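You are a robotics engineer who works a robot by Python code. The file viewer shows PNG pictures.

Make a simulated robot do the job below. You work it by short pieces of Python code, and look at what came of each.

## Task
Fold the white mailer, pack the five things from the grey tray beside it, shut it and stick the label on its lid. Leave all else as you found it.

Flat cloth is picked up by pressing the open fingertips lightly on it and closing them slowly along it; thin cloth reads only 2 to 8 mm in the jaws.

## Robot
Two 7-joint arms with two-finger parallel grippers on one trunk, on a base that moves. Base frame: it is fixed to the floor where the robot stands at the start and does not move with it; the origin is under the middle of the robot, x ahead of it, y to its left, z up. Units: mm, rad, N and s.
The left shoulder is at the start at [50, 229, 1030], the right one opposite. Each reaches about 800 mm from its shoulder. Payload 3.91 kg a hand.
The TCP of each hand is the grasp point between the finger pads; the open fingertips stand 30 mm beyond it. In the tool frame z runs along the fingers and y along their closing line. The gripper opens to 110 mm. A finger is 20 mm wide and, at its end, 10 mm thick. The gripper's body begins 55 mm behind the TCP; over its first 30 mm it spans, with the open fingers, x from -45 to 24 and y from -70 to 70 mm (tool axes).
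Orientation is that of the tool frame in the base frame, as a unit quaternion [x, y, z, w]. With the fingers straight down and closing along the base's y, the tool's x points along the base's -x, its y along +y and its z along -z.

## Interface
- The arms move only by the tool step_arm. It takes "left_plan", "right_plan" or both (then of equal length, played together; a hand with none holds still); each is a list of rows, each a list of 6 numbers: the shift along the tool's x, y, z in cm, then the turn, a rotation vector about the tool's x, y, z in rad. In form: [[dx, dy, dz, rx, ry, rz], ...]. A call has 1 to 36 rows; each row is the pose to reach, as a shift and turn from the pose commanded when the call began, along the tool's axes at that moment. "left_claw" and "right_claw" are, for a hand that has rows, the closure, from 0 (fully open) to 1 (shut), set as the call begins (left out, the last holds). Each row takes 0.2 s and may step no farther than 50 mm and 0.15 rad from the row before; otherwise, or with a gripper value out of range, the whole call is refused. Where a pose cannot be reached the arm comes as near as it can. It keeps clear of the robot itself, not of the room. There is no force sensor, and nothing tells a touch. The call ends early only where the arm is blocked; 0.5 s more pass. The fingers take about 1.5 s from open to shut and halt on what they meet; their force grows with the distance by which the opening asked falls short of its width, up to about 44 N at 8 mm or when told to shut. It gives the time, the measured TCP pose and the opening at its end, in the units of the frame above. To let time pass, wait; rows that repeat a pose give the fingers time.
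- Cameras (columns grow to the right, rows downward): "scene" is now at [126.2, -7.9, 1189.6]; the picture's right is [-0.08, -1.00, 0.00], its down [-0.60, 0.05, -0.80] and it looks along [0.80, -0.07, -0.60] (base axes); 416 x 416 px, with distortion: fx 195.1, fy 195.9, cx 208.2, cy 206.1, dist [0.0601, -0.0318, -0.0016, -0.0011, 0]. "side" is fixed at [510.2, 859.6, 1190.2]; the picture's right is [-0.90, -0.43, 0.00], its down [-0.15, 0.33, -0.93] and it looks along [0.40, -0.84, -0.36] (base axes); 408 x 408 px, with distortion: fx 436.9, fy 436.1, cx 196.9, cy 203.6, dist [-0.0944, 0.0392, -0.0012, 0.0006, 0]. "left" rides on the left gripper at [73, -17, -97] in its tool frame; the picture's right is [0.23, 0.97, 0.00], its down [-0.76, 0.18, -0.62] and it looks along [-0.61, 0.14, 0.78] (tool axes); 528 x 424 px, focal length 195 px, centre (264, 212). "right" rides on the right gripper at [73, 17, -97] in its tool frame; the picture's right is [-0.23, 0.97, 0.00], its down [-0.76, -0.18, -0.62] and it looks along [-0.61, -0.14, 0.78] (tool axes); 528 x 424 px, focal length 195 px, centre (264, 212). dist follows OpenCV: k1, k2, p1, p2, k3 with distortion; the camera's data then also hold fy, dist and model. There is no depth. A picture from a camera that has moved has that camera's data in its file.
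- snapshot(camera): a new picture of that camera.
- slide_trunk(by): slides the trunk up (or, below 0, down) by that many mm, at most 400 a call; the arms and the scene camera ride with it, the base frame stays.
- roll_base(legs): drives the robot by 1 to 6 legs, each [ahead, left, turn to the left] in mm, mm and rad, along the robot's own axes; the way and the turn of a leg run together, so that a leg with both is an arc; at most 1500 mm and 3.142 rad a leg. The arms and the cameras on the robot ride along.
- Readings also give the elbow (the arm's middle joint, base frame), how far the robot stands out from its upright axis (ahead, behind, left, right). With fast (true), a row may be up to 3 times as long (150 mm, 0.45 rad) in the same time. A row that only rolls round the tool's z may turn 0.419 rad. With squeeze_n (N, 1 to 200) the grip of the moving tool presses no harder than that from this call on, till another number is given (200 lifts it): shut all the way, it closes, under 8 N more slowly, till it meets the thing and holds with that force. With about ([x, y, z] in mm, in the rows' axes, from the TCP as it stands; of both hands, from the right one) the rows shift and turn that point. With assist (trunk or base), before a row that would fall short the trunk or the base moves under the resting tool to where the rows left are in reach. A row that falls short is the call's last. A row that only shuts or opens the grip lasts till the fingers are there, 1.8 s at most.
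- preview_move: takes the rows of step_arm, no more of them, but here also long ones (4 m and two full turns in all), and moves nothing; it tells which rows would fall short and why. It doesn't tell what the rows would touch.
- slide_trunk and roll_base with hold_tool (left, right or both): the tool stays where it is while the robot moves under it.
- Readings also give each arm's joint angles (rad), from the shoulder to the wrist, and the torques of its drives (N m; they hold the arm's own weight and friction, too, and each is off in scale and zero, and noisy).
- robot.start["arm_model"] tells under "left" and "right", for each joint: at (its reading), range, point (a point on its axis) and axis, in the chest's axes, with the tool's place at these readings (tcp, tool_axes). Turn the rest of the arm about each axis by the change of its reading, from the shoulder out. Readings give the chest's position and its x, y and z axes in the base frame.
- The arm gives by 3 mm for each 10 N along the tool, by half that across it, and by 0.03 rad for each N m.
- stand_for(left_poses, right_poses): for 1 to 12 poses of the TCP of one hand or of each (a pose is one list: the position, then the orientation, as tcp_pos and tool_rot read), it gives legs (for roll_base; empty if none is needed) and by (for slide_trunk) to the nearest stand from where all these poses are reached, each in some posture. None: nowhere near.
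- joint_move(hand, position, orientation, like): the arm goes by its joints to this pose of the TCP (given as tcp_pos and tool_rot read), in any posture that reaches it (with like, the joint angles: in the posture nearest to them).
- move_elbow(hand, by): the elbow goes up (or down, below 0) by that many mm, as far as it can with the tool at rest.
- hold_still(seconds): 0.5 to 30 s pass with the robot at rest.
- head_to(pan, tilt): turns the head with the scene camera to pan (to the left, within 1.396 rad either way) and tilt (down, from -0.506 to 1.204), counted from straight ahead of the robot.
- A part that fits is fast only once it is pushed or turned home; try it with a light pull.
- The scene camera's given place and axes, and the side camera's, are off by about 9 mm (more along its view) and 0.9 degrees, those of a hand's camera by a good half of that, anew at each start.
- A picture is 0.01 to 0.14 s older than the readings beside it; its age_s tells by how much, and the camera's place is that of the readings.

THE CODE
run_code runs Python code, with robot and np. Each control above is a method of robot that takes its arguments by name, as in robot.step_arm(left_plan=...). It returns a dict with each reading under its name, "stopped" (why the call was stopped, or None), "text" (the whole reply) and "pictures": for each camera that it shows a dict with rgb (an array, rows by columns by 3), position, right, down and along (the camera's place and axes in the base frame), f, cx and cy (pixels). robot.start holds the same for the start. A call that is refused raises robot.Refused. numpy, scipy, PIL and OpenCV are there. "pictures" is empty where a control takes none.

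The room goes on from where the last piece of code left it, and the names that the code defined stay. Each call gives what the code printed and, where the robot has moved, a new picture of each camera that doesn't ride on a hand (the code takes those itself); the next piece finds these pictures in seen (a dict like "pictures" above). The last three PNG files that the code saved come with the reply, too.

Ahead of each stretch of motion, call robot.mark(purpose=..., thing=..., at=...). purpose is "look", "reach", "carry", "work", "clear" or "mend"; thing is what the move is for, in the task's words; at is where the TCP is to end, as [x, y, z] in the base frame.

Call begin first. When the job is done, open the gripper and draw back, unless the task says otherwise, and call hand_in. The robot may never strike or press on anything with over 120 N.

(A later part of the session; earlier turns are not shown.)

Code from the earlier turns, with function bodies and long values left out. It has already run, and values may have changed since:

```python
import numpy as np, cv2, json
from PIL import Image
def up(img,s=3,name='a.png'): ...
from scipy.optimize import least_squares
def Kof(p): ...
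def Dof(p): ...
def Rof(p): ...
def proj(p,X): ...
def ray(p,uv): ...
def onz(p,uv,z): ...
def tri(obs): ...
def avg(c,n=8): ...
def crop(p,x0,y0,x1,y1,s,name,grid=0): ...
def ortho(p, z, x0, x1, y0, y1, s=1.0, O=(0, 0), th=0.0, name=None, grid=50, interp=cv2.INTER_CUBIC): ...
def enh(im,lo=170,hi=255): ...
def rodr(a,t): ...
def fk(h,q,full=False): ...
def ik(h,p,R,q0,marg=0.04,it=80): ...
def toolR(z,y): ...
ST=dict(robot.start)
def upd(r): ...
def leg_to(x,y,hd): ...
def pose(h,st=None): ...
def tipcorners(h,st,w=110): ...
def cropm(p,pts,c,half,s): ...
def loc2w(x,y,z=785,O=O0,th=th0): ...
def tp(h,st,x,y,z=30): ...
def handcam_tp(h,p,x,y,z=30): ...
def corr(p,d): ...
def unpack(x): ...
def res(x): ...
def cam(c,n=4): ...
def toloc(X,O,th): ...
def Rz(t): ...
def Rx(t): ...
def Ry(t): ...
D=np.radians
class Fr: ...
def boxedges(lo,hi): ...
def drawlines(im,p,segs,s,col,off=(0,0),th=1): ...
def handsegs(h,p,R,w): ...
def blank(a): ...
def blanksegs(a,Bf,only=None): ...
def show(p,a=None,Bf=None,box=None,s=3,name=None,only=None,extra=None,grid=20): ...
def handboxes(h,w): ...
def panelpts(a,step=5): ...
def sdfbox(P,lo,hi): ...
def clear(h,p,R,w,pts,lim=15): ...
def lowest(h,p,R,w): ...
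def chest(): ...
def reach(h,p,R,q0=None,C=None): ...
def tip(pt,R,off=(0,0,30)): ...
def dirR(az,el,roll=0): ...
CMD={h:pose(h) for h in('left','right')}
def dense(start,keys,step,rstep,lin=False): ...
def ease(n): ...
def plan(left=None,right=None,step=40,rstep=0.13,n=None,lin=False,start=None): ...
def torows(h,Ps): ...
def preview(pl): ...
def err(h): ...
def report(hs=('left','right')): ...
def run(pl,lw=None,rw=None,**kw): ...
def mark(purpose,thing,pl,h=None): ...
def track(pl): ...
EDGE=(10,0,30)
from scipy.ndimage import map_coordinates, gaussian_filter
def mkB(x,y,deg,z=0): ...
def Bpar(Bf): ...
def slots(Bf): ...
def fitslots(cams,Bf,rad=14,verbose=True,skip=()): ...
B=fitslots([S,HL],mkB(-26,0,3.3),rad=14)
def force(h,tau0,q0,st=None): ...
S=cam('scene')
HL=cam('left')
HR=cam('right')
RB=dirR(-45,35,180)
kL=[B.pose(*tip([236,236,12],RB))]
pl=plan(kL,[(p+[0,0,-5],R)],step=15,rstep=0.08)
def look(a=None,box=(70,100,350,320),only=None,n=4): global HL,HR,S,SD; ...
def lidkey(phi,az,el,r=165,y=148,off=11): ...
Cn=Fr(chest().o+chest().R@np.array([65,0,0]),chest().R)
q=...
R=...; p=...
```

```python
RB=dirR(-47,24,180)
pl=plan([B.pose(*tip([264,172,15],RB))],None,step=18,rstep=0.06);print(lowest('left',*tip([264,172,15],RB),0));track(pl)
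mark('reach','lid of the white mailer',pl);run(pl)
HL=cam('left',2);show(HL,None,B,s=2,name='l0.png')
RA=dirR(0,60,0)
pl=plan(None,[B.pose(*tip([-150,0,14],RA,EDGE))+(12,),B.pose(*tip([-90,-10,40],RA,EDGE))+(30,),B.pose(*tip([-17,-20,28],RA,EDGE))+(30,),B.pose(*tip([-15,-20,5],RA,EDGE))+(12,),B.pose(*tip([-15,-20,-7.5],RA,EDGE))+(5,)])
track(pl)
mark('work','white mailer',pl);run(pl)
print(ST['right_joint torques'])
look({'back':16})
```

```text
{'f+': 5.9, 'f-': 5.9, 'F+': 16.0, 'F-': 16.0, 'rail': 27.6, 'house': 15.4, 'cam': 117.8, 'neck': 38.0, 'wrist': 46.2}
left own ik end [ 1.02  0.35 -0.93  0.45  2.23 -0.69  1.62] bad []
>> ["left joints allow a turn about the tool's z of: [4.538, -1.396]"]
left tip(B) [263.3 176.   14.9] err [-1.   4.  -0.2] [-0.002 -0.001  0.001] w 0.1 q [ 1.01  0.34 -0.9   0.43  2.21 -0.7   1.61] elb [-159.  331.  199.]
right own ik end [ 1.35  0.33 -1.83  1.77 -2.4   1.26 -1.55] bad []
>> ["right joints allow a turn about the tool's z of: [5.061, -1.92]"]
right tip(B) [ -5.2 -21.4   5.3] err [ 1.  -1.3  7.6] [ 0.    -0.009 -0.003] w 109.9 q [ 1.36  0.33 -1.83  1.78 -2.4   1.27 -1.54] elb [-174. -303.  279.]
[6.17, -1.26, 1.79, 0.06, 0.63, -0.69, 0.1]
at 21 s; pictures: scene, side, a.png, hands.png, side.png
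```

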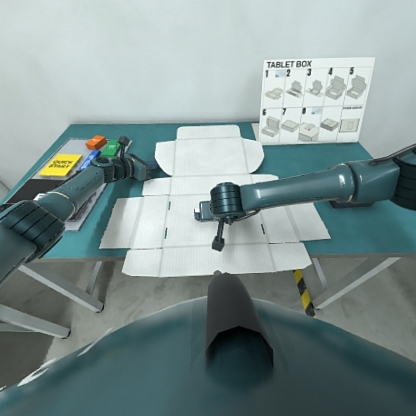

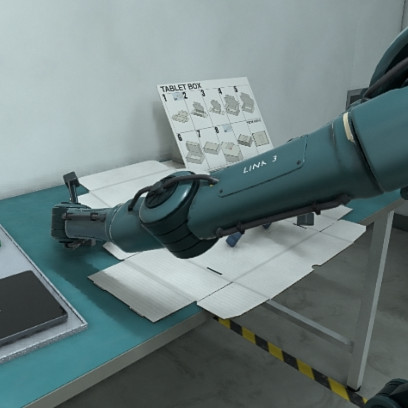

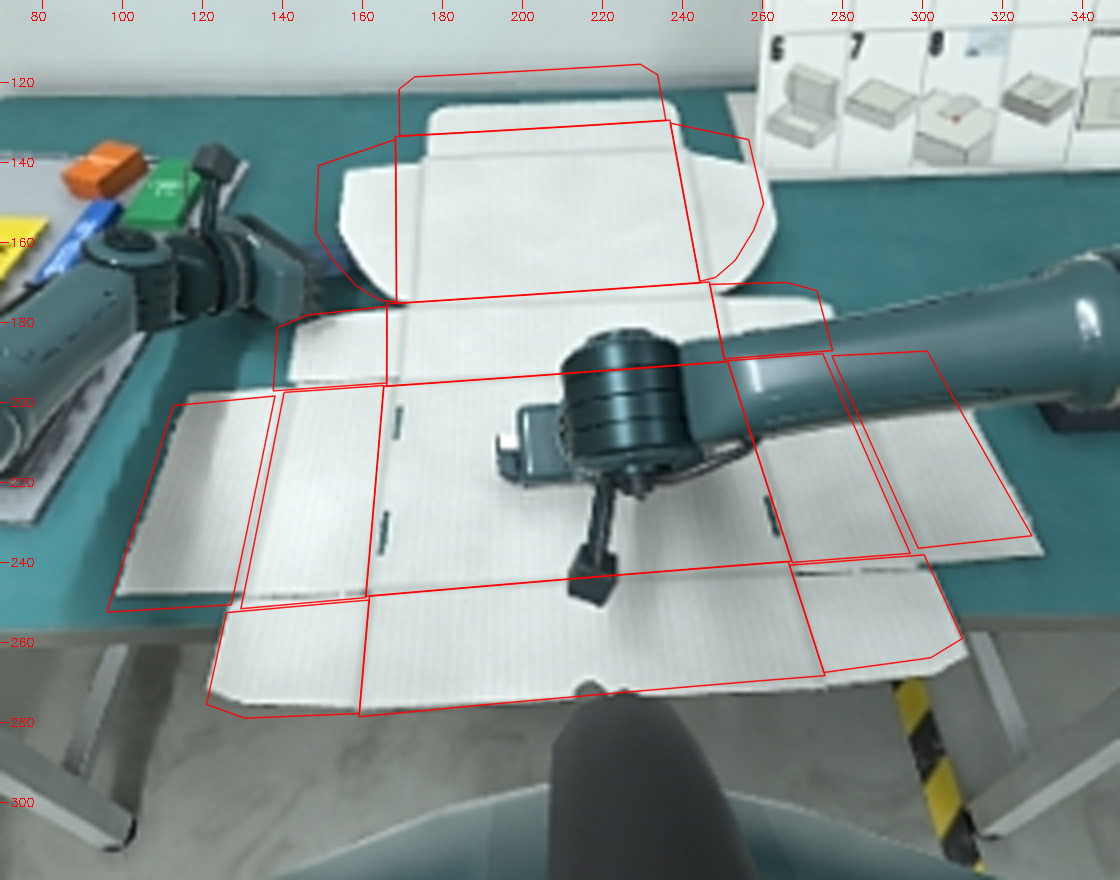

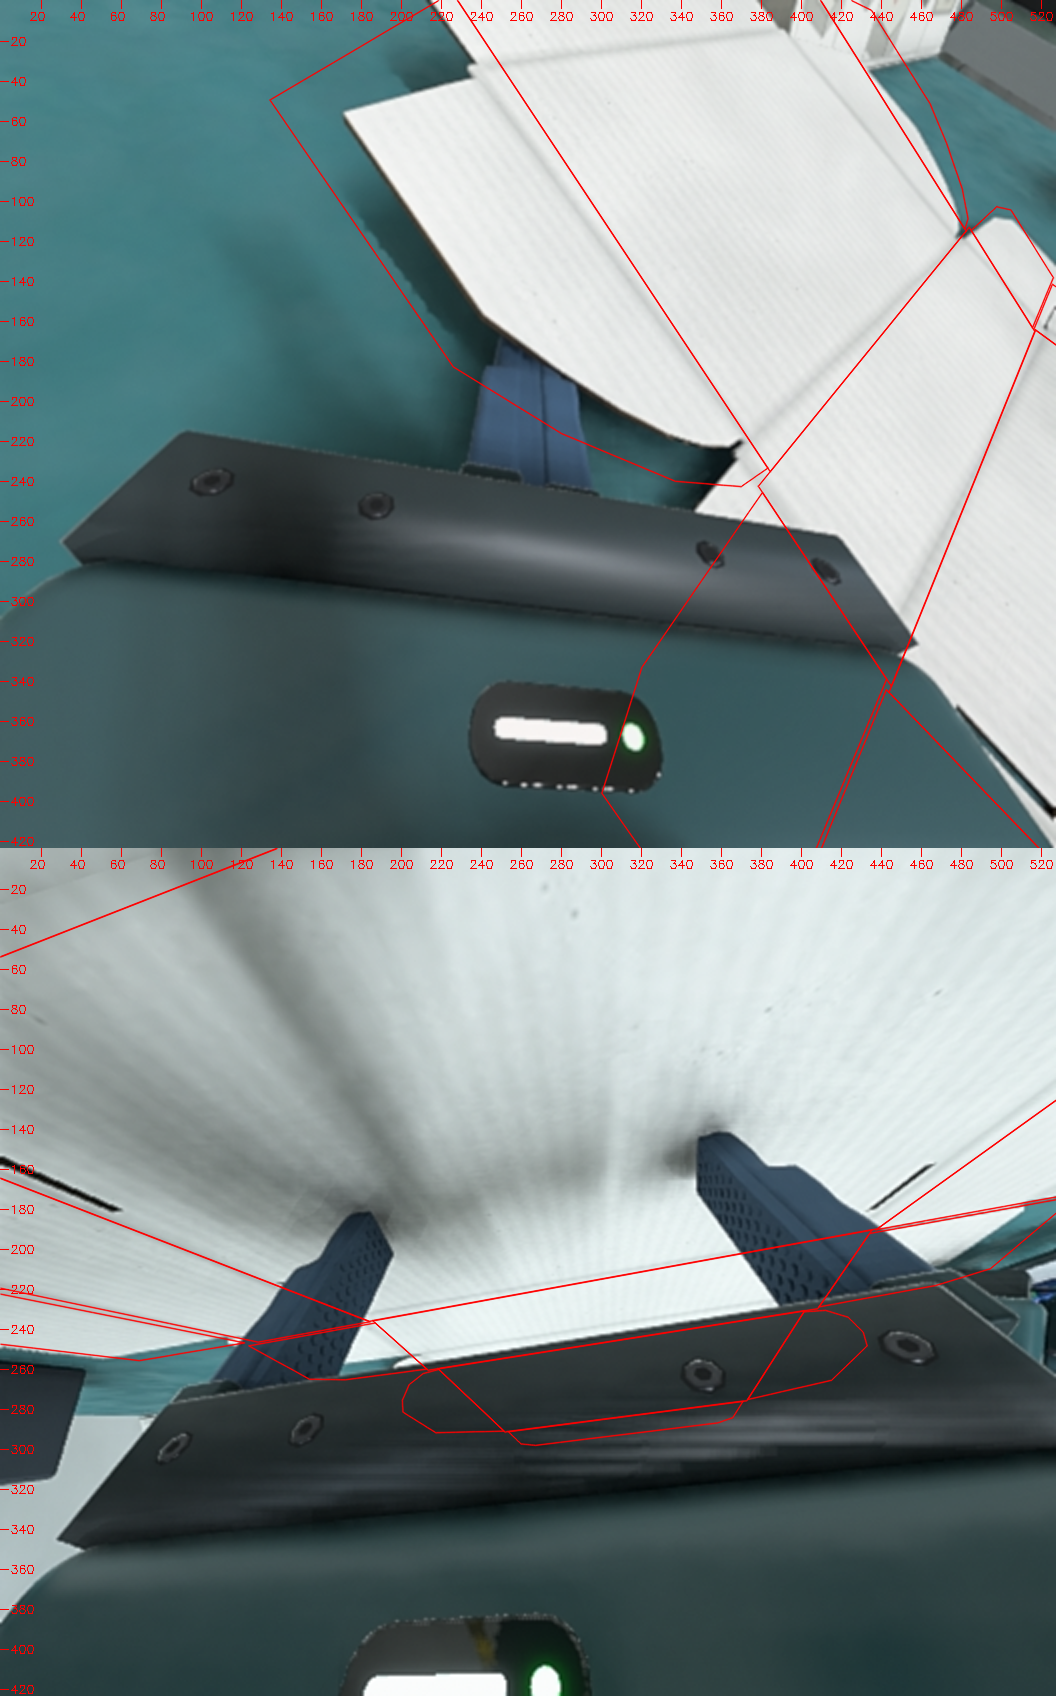

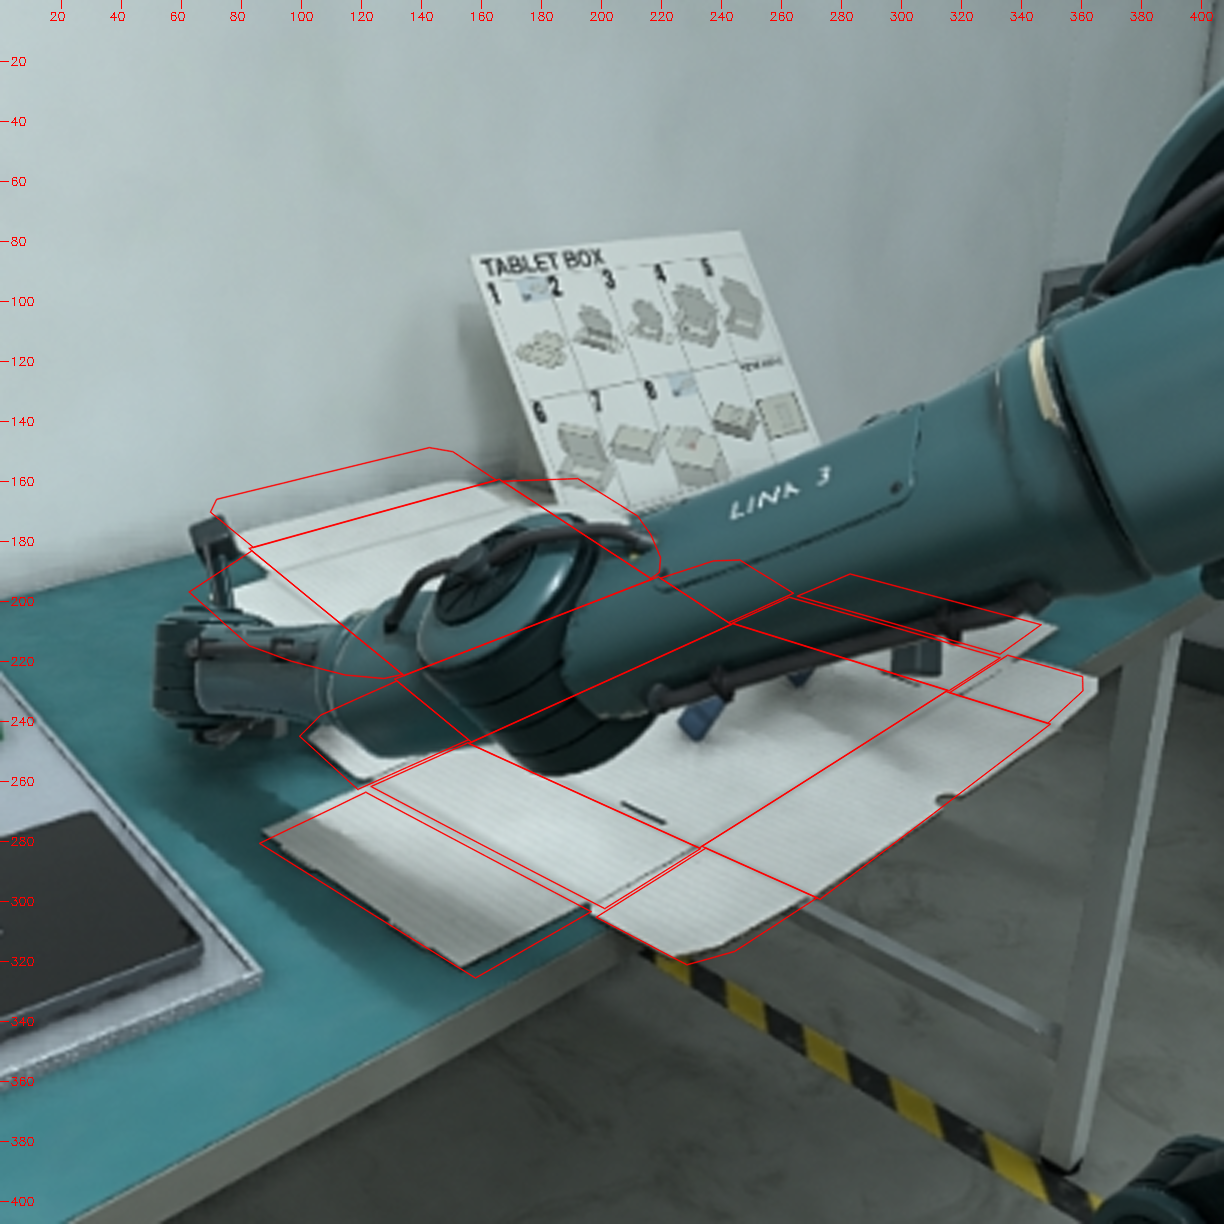

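```python
B=fitslots([S,SD,HR],mkB(-29,-6,1.8),rad=10)
for a,b in [((240.5,157),(154,156)),((171,56),(155.3,142)),((369,221),(167,174.5))]:
    X,e=tri([(HL,a),(S,b)]);print(B.l(X).round(1),np.round(e,1))
robot.mark(purpose='reach',thing='lid of the white mailer',at=list(map(float,CMD['left'][0])))
r=upd(robot.roll_base(legs=[[65,0,0]],hold_tool='both'));print(r['text']);report()
look({'back':13})
```

```text
scene 0 0.93 [-2.5 -1.5]
scene 1 0.15 [-10. -10.]
scene 2 0.95 [-2.5 -1. ]
scene 3 0.97 [-2.5 -1. ]
side 0 0.26 [-10.    4.5]
side 1 0.22 [-10.  10.]
side 2 0.95 [-3.5  0.5]
side 3 0.53 [-3.   0.5]
right 0 0.73 [-8.  -4.5]
right 1 0.18 [-4.   3.5]
fit [-32.   -7.3   1.8] res 4.8
[264.5 209.2  42.4] [0. 0.]
[335.4 210.2  57.7] [0.5 0.5]
[186.  154.5  21.2] [4.1 4.1]
time: 22.4
left_tcp_pos: [1082.5, 174.3, 808.2]
left_tool_rot: [0.71, -0.446, 0.462, 0.288]
left_width: 0.1
left_joint angles: [0.845, 0.653, -1.044, 1.051, 2.159, -0.445, 1.901]
left_joint torques: [11.58, 1.24, 8.84, 3.7, 0.62, -0.05, 0.08]
left_elbow: [769.5, 499.6, 964.3]
right_tcp_pos: [765.8, 47.9, 813.6]
right_tool_rot: [0.147, 0.953, -0.041, 0.263]
right_width: 109.9
right_joint angles: [1.333, 0.344, -1.866, 1.991, -2.48, 1.407, -1.377]
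right_joint torques: [4.34, -1.66, 0.83, 1.12, 1.45, -0.89, 0.12]
right_elbow: [589.3, -200.1, 1054.2]
trunk travel left (down, up): [-351.0, 152.0]
robot x, y, heading: [396.5, 216.4, -0.379]
stands out: [686.0, 295.0, 473.0, 376.0]
chest position: [392.4, 218.4, 1131.0]
chest axes: [[0.9293, -0.3693, 0.0004], [0.3693, 0.9293, -0.0001], [-0.0004, 0.0002, 1.0]]
head pan, tilt: [0.0, 0.85]
left tip(B) [258.2 190.1  13.4] err [-1.   1.1 -1.6] [ 0.002 -0.002  0.001] w 0.1 q [ 0.84  0.65 -1.04  1.05  2.16 -0.44  1.9 ] elb [-166.  410.  182.]
right tip(B) [ -1.4 -16.2   5.3] err [ 0.8 -1.3  7.5] [ 0.    -0.015 -0.006] w 109.9 q [ 1.33  0.34 -1.87  1.99 -2.48  1.41 -1.38] elb [ -99. -310.  272.]
at 22 s; pictures: scene, side, a.png, hands.png, side.png
```

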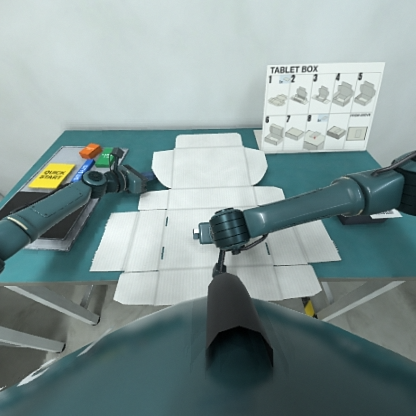

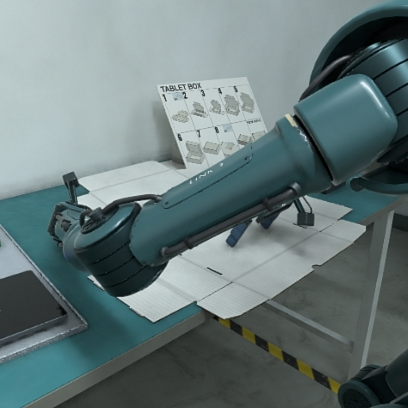

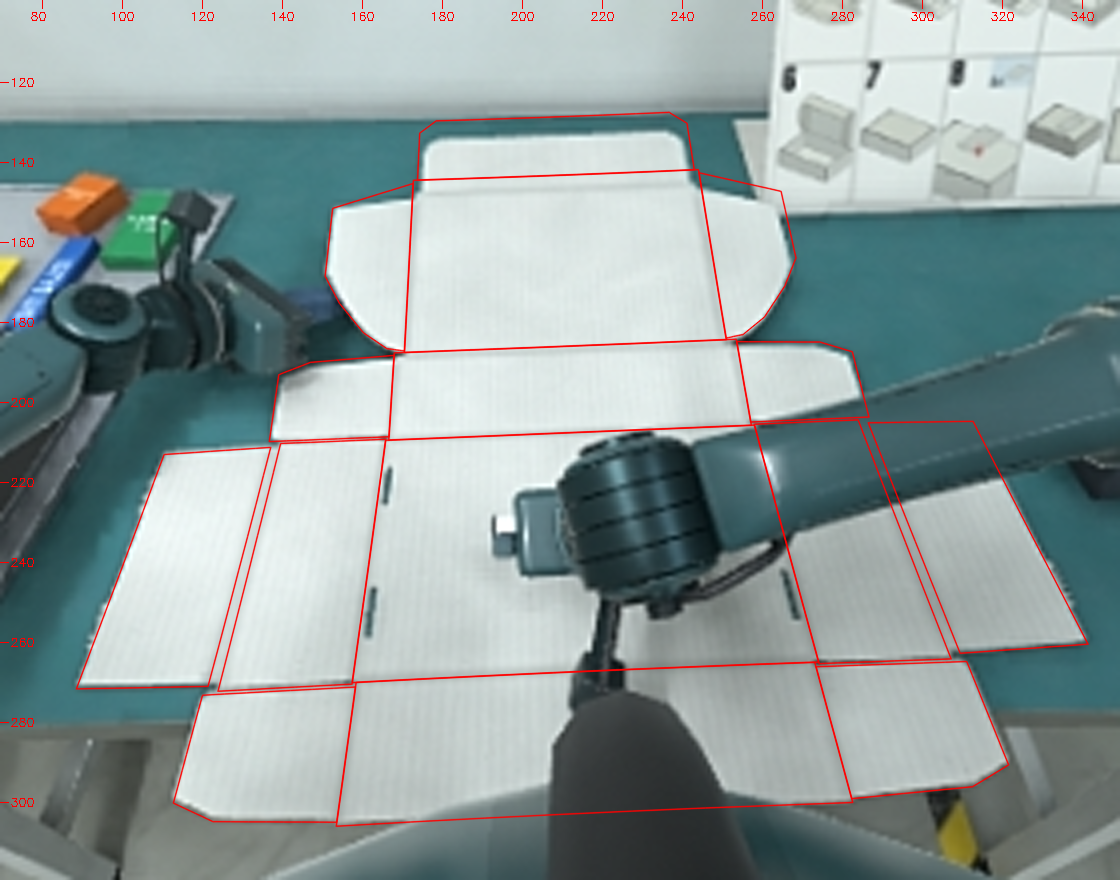

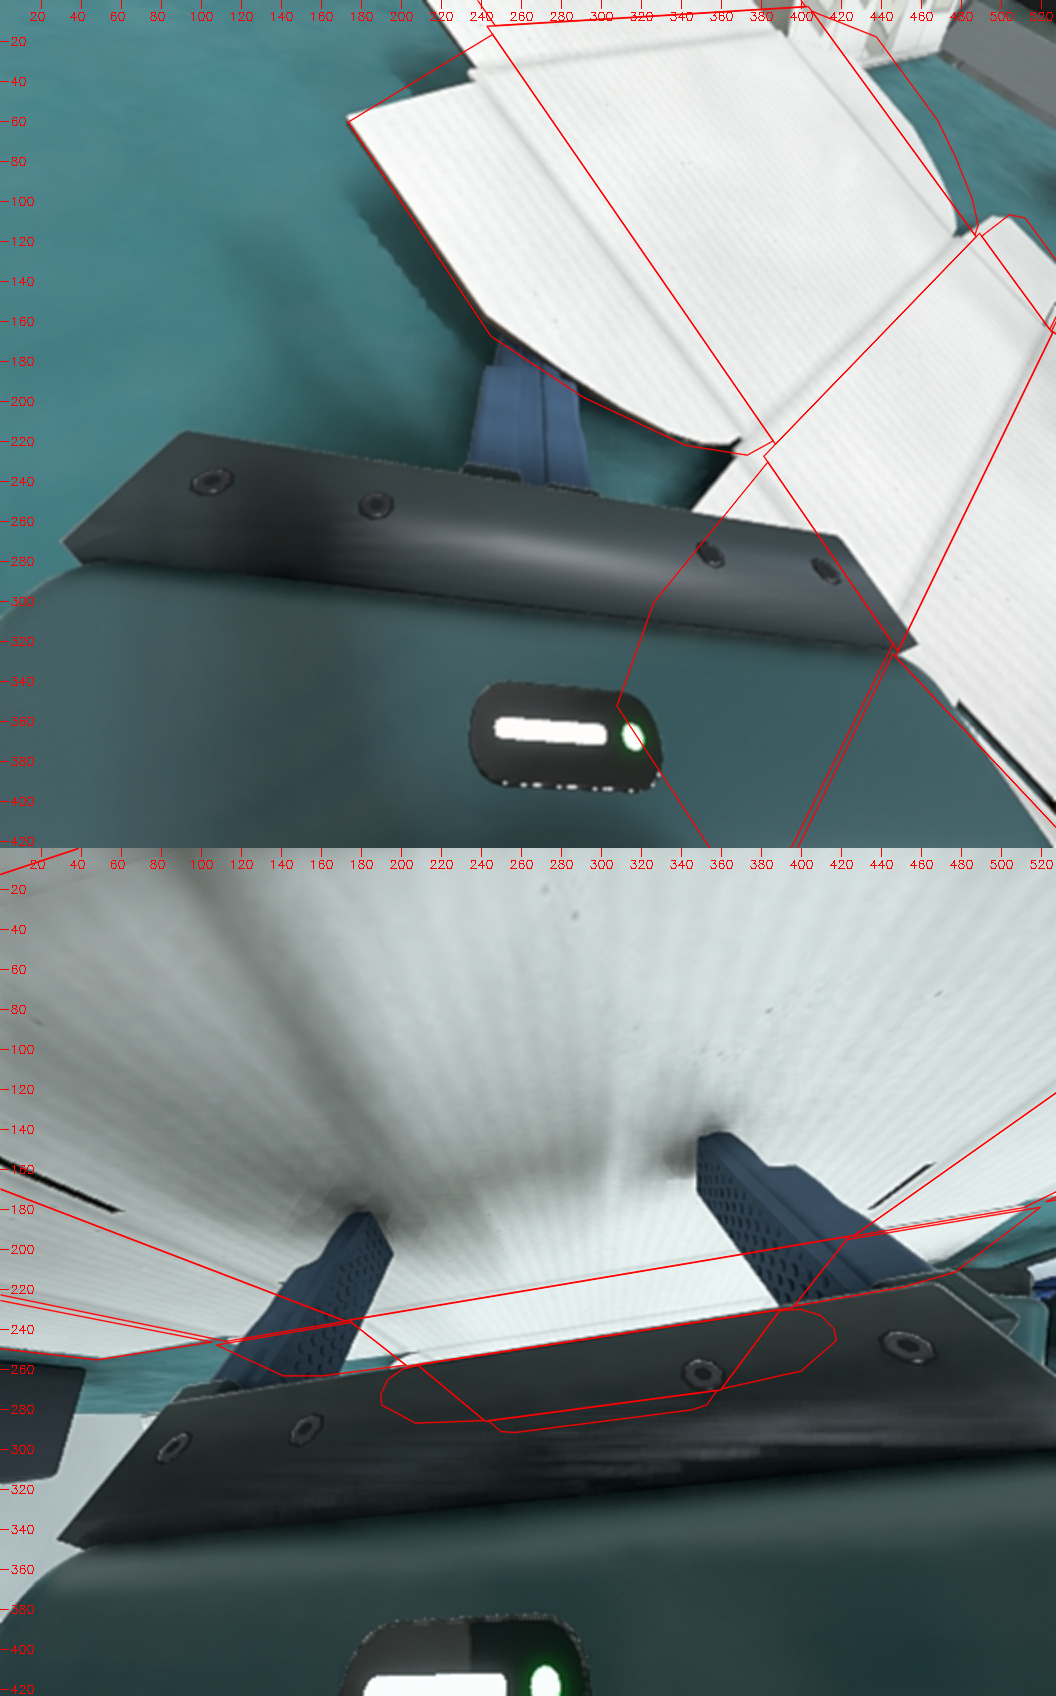

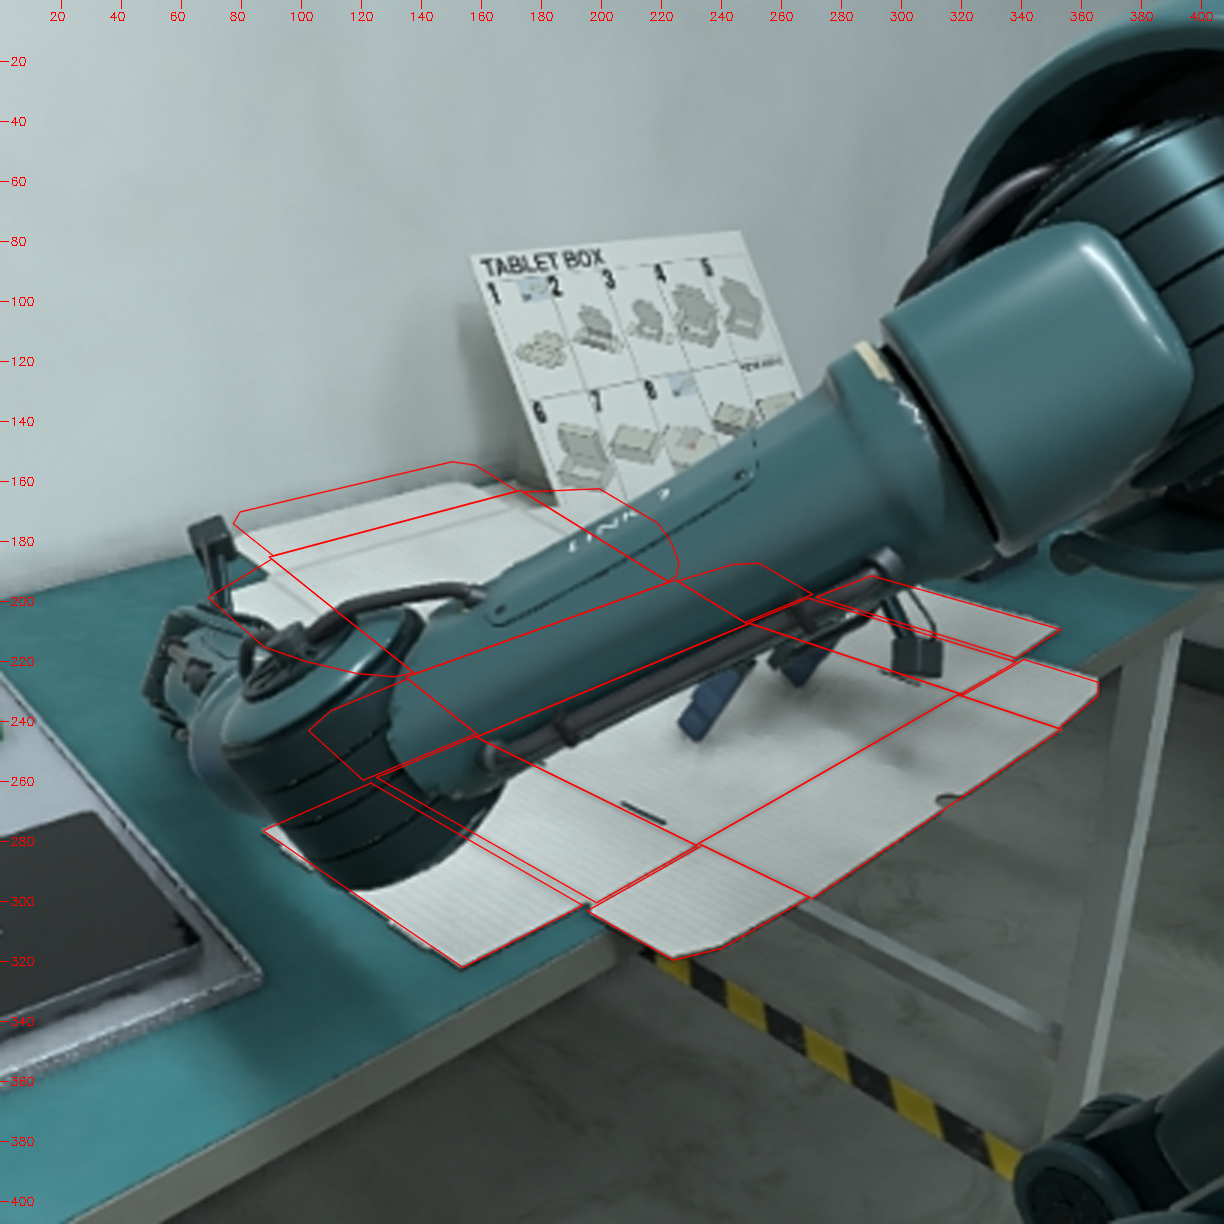

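```python
ks=[lidkey(phi,az,el,y=y) for phi,az,el,y in [(20,-55,18,170),(32,-66,8,152),(45,-75,0,143),(62,-85,-3,138),(80,-93,0,132),(96,-94,1,130),(112,-94,2,130)]]
for k in ks: print(min(lowest('left',*k,0).values()),end=' ')
pl=plan([B.pose(*k) for k in ks],None,step=18,rstep=0.08);track(pl);preview(pl)
mark('work','back wall and lid of the white mailer',pl);run(pl)
look({'back':112},box=(40,60,380,320))
```

```text
32.8 44.4 59.4 78.3 114.1 122.2 117.2 left own ik end [ 0.64  0.81 -0.73  1.45  2.51 -1.23  1.58] bad []
preview 21 rows: every row is in reach
>> ["left joints allow a turn about the tool's z of: [4.887, -1.571]"]
left tip(B) [ 48.9 131.2 157.3] err [-2.3  1.1 -1.3] [-0.    -0.004  0.   ] w 0.1 q [ 0.6   0.78 -0.64  1.46  2.46 -1.26  1.61] elb [-218.  451.  167.]
at 27 s; pictures: scene, side, a.png, hands.png, side.png
```

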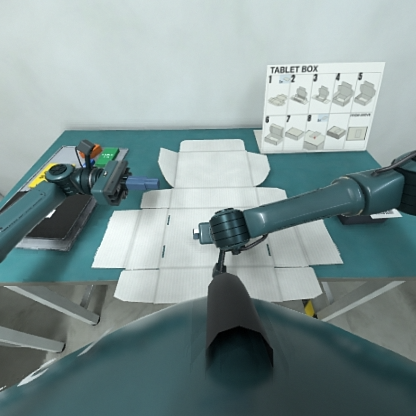

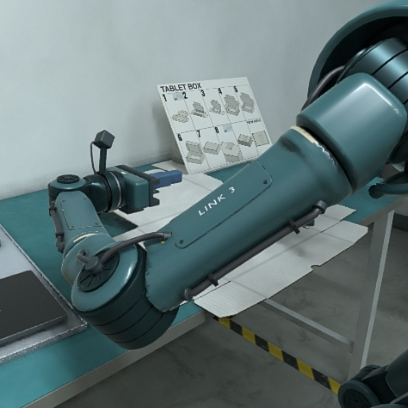

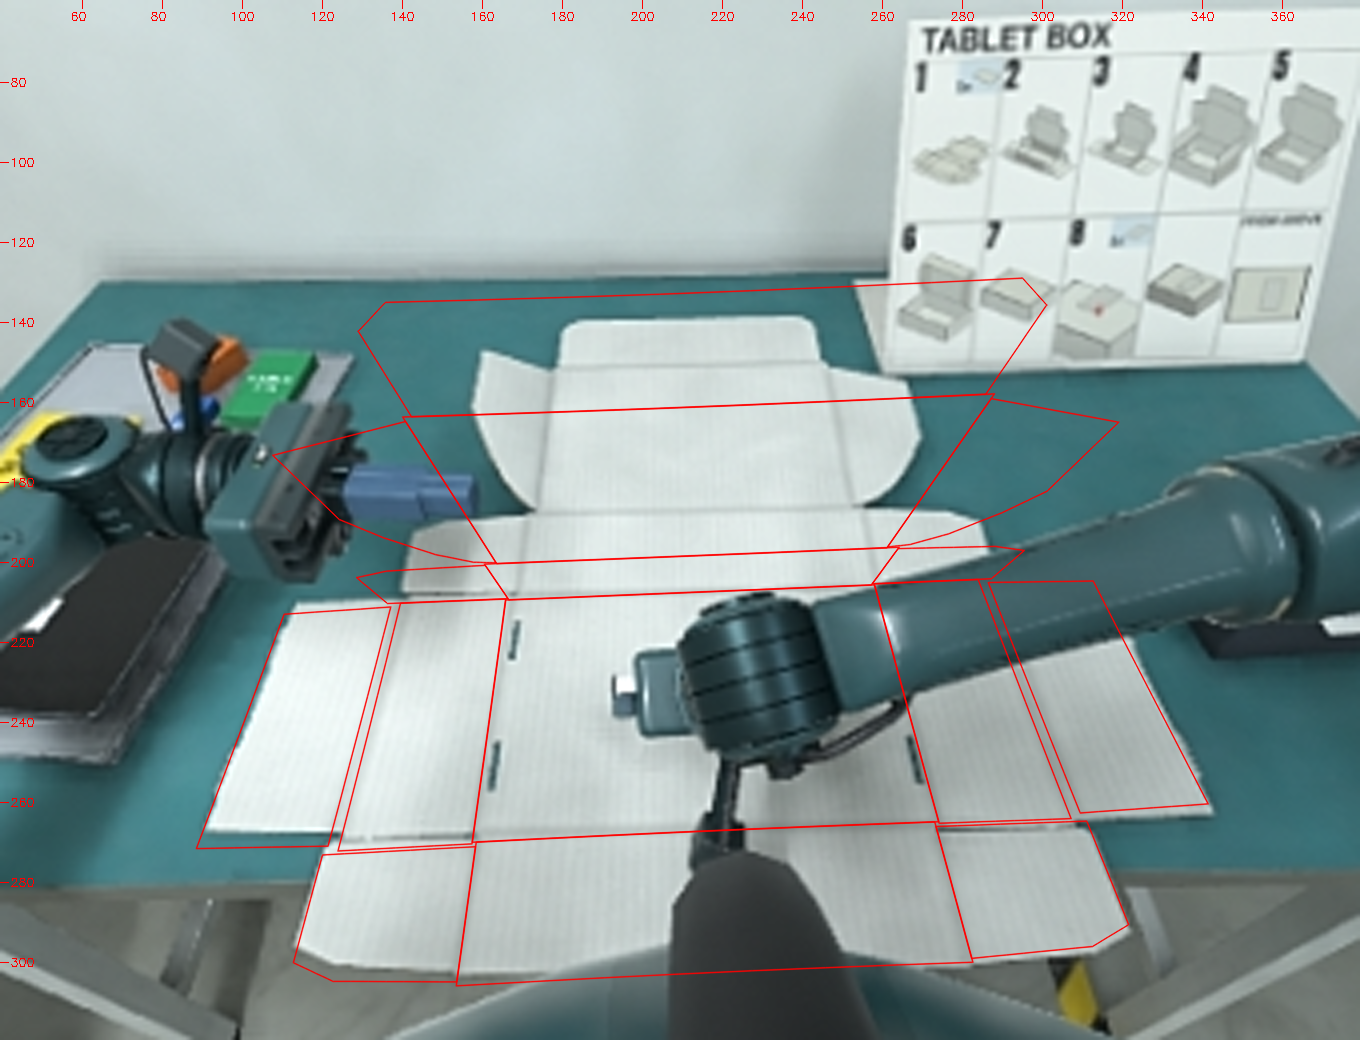

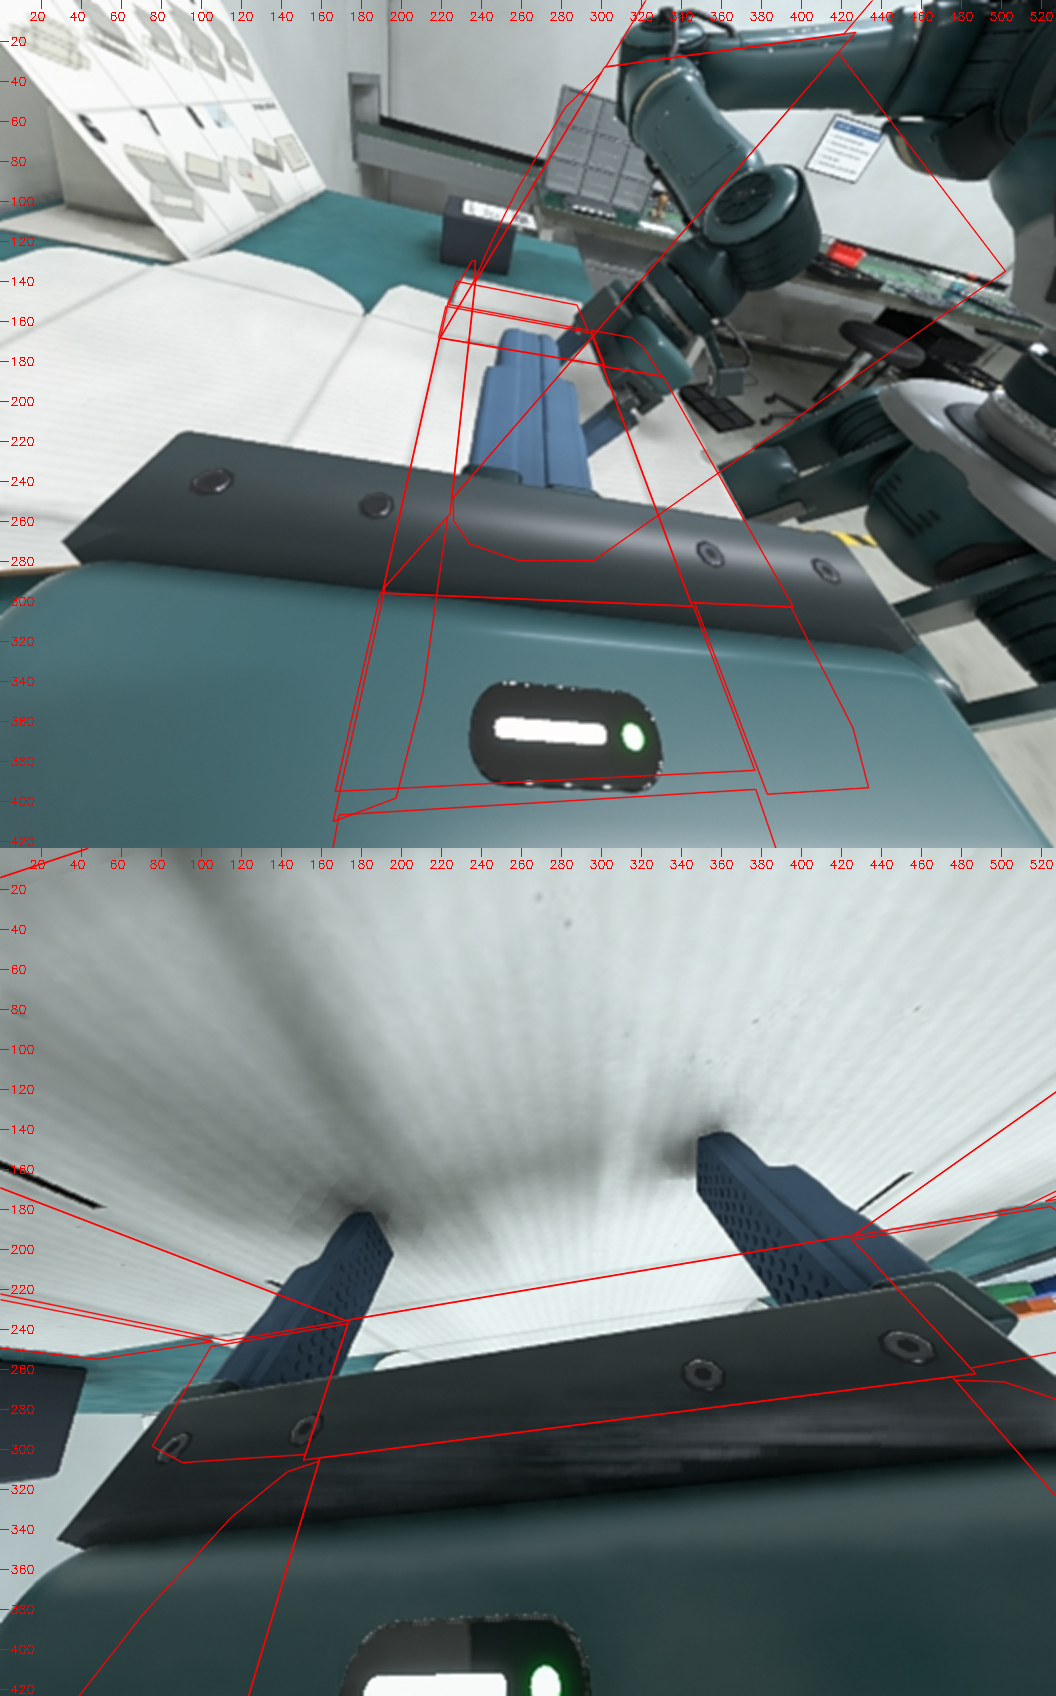

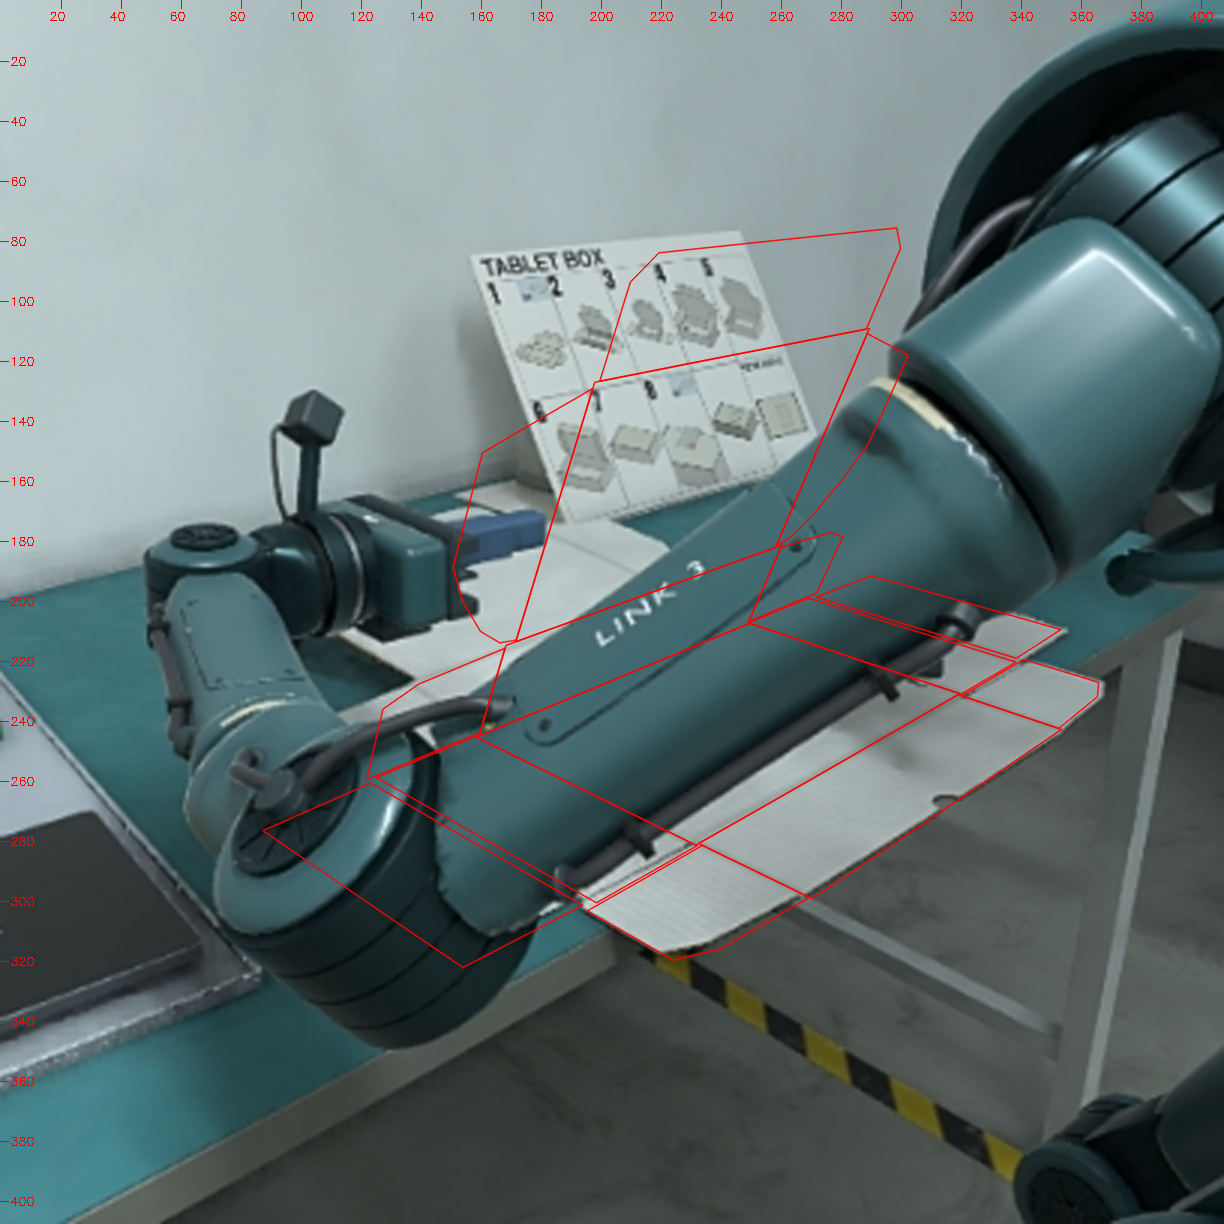

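```python
B=fitslots([S,HR],mkB(-31,-9,0.8),rad=8)
def visible(p,X,a,Bf,own):
    "mask of world points not hidden by other panels or by the hands/arms"
    C=Bf.l(p['position']);Xl=Bf.l(X);vis=np.ones(len(X),bool)
    for n,(Pp,Fm) in blank(a).items():
        c=Fm.l(C);x=Fm.l(Xl);den=c[2]-x[:,2];t=c[2]/np.where(np.abs(den)<1e-9,1e-9,den)
        L=np.linalg.norm(x-c,axis=1);cand=np.where((t>0)&((1-t)*L>4))[0];q=Fm.l(Pp)[:,:2].astype(np.float32)
        for i in cand:
            if own[i]==n:continue
            h=c+(x[i]-c)*t[i]
            if cv2.pointPolygonTest(q,(float(h[0]),float(h[1])),False)>0:vis[i]=False
    for h in('left','right'):
        pp,R=pose(h);c=(p['position']-pp)@R;x=(X-pp)@R;d=x-c;d[np.abs(d)<1e-9]=1e-9
        for k,(lo,hi) in handboxes(h,ST[h+'_width']).items():
            if p['cam']==h and k in('cam','wrist','neck'):continue
            lo=np.array(lo)-2;hi=np.array(hi)+2;t1=(lo-c)/d;t2=(hi-c)/d
            tn=np.minimum(t1,t2).max(1);tf=np.maximum(t1,t2).min(1);vis&=~((tn<tf)&(tf>0)&(tn<1))
        Cc=chest();_,_,pts,_=fk(h,ST[h+'_joint angles'],True);pts=Cc.w(pts)
        for A_,B_,rad in((pts[1],pts[3],70),(pts[3],pts[5],52)):
            for s_ in np.linspace(0,1,12):
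                m=A_+(B_-A_)*s_;dd=X-p['position'];t=np.clip(((m-p['position'])@dd.T)/(dd*dd).sum(1),0,1)
                vis&=np.linalg.norm(p['position']+dd*t[:,None]-m,axis=1)>rad
    return vis
HING={'base':[0,1,2,3],'front':[0,1,3],'back':[0,1,2,3],'lid':[0,1,2,3],'tuck':[0],'efL':[4],'efR':[4],'ebL':[4],'ebR':[4],'wL':[6],'wR':[6],'oL':[0,2],'oR':[0,2],'iL':[0],'iR':[0]}
def edgepts(a,Bf,only=None,step=8):
    X=[];Tn=[];own=[]
    for n,(Pp,Fm) in blank(a).items():
        if only and n not in only:continue
        for i in range(len(Pp)):
            if i in HING[n]:continue
            A_,B_=Pp[i],Pp[(i+1)%len(Pp)];L=np.linalg.norm(B_-A_);k=max(1,int(L/step+0.01))
            for t in (np.arange(k)+.5)/k:X.append(A_+(B_-A_)*t);Tn.append((B_-A_)/L);own.append(n)
    return Bf.w(np.array(X)),np.array(Tn)@Bf.R.T,own
def fitang(cams,a,keys,Bf=None,posefree=False,only=None,rads=(8,5,3,2),thr=6):
    Bf=Bf or B;a=dict(a);x=np.array([a.get(k,0) for k in keys]+(list(Bpar(Bf)) if posefree else []),float)
    def un(x):
        b=dict(a);b.update(zip(keys,x));return b,(mkB(*x[-3:]) if posefree else Bf)
    G=[gaussian_filter(p['rgb'].astype(float).min(2),0.6) for p in cams];x0=x.copy()
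    for rad in rads:
        b,Bb=un(x);X,Tn,own=edgepts(b,Bb,only);M=[]
        for p,g in zip(cams,G):
            U=proj(p,X);t=proj(p,X+Tn)-U;nr=np.linalg.norm(t,axis=1);t/=np.maximum(nr,1e-9)[:,None];nn=np.c_[-t[:,1],t[:,0]]
            H,W=g.shape;ok=(U>3).all(1)&(U[:,0]<W-4)&(U[:,1]<H-4)&(nr>0.05)&visible(p,X,b,Bb,own)
            idx=np.where(ok)[0];ss=np.arange(-rad-1,rad+1.01,0.25)
            Q=U[idx,None]+nn[idx,None]*ss[None,:,None];v=map_coordinates(g,[Q[...,1],Q[...,0]],order=1,mode='nearest')
            gr=np.abs(v[:,8:]-v[:,:-8])/2 if len(idx) else np.zeros((0,1));s2=ss[4:-4]
            if len(idx)==0:continue
            j=(gr*np.exp(-(s2/rad)**2/2)).argmax(1);good=(gr[np.arange(len(j)),j]>thr)&(j>0)&(j<len(s2)-1)
            M.append((p,idx[good],U[idx[good]]+nn[idx[good]]*s2[j[good],None],nn[idx[good]]))
        def f(x):
            X=edgepts(*un(x),only)[0];return np.concatenate([((proj(p,X[i])-u)*n_).sum(1) for p,i,u,n_ in M]+[(x-x0)/30])
        s=least_squares(f,x,loss='cauchy',f_scale=max(0.7,rad/3));x=s.x
    sd=np.sqrt(np.diag(np.linalg.pinv(s.jac.T@s.jac)))
    print({k:'%.1f±%.1f'%(v,d) for k,v,d in zip(keys+['x','y','th'],x,sd)},'n',[len(m[1]) for m in M],'mad',np.median(np.abs(s.fun)).round(2))
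    return un(x)
A,B=fitang([S,HL,SD,HR],{'back':6,'wL':30},['back','lid','tuck','wL','wR','ebL','ebR','front'],posefree=True)
show(S,A,B,(70,100,350,320),4,'a.png');show(HL,A,B,s=2,name='b.png');
```

```text
scene 0 0.94 [ 2.  -2.5]
scene 1 0.15 [-7.  8.]
scene 2 0.95 [ 2. -1.]
scene 3 0.96 [-1.5 -1. ]
right 0 0.47 [-8.  -6.5]
right 1 0.21 [-4.5  4.5]
fit [-30.7 -10.7   0.1] res 0.1
{'back': '7.6±0.6', 'lid': '-4.0±0.9', 'tuck': '0.7±1.2', 'wL': '40.7±1.6', 'wR': '1.6±1.0', 'ebL': '-1.9±0.4', 'ebR': '1.2±0.6', 'front': '0.7±0.4', 'x': '-30.8±0.3', 'y': '-11.0±0.4', 'th': '0.3±0.1'} n [303, 128, 67, 30] mad 0.25
at 27 s; pictures: a.png, b.png
```

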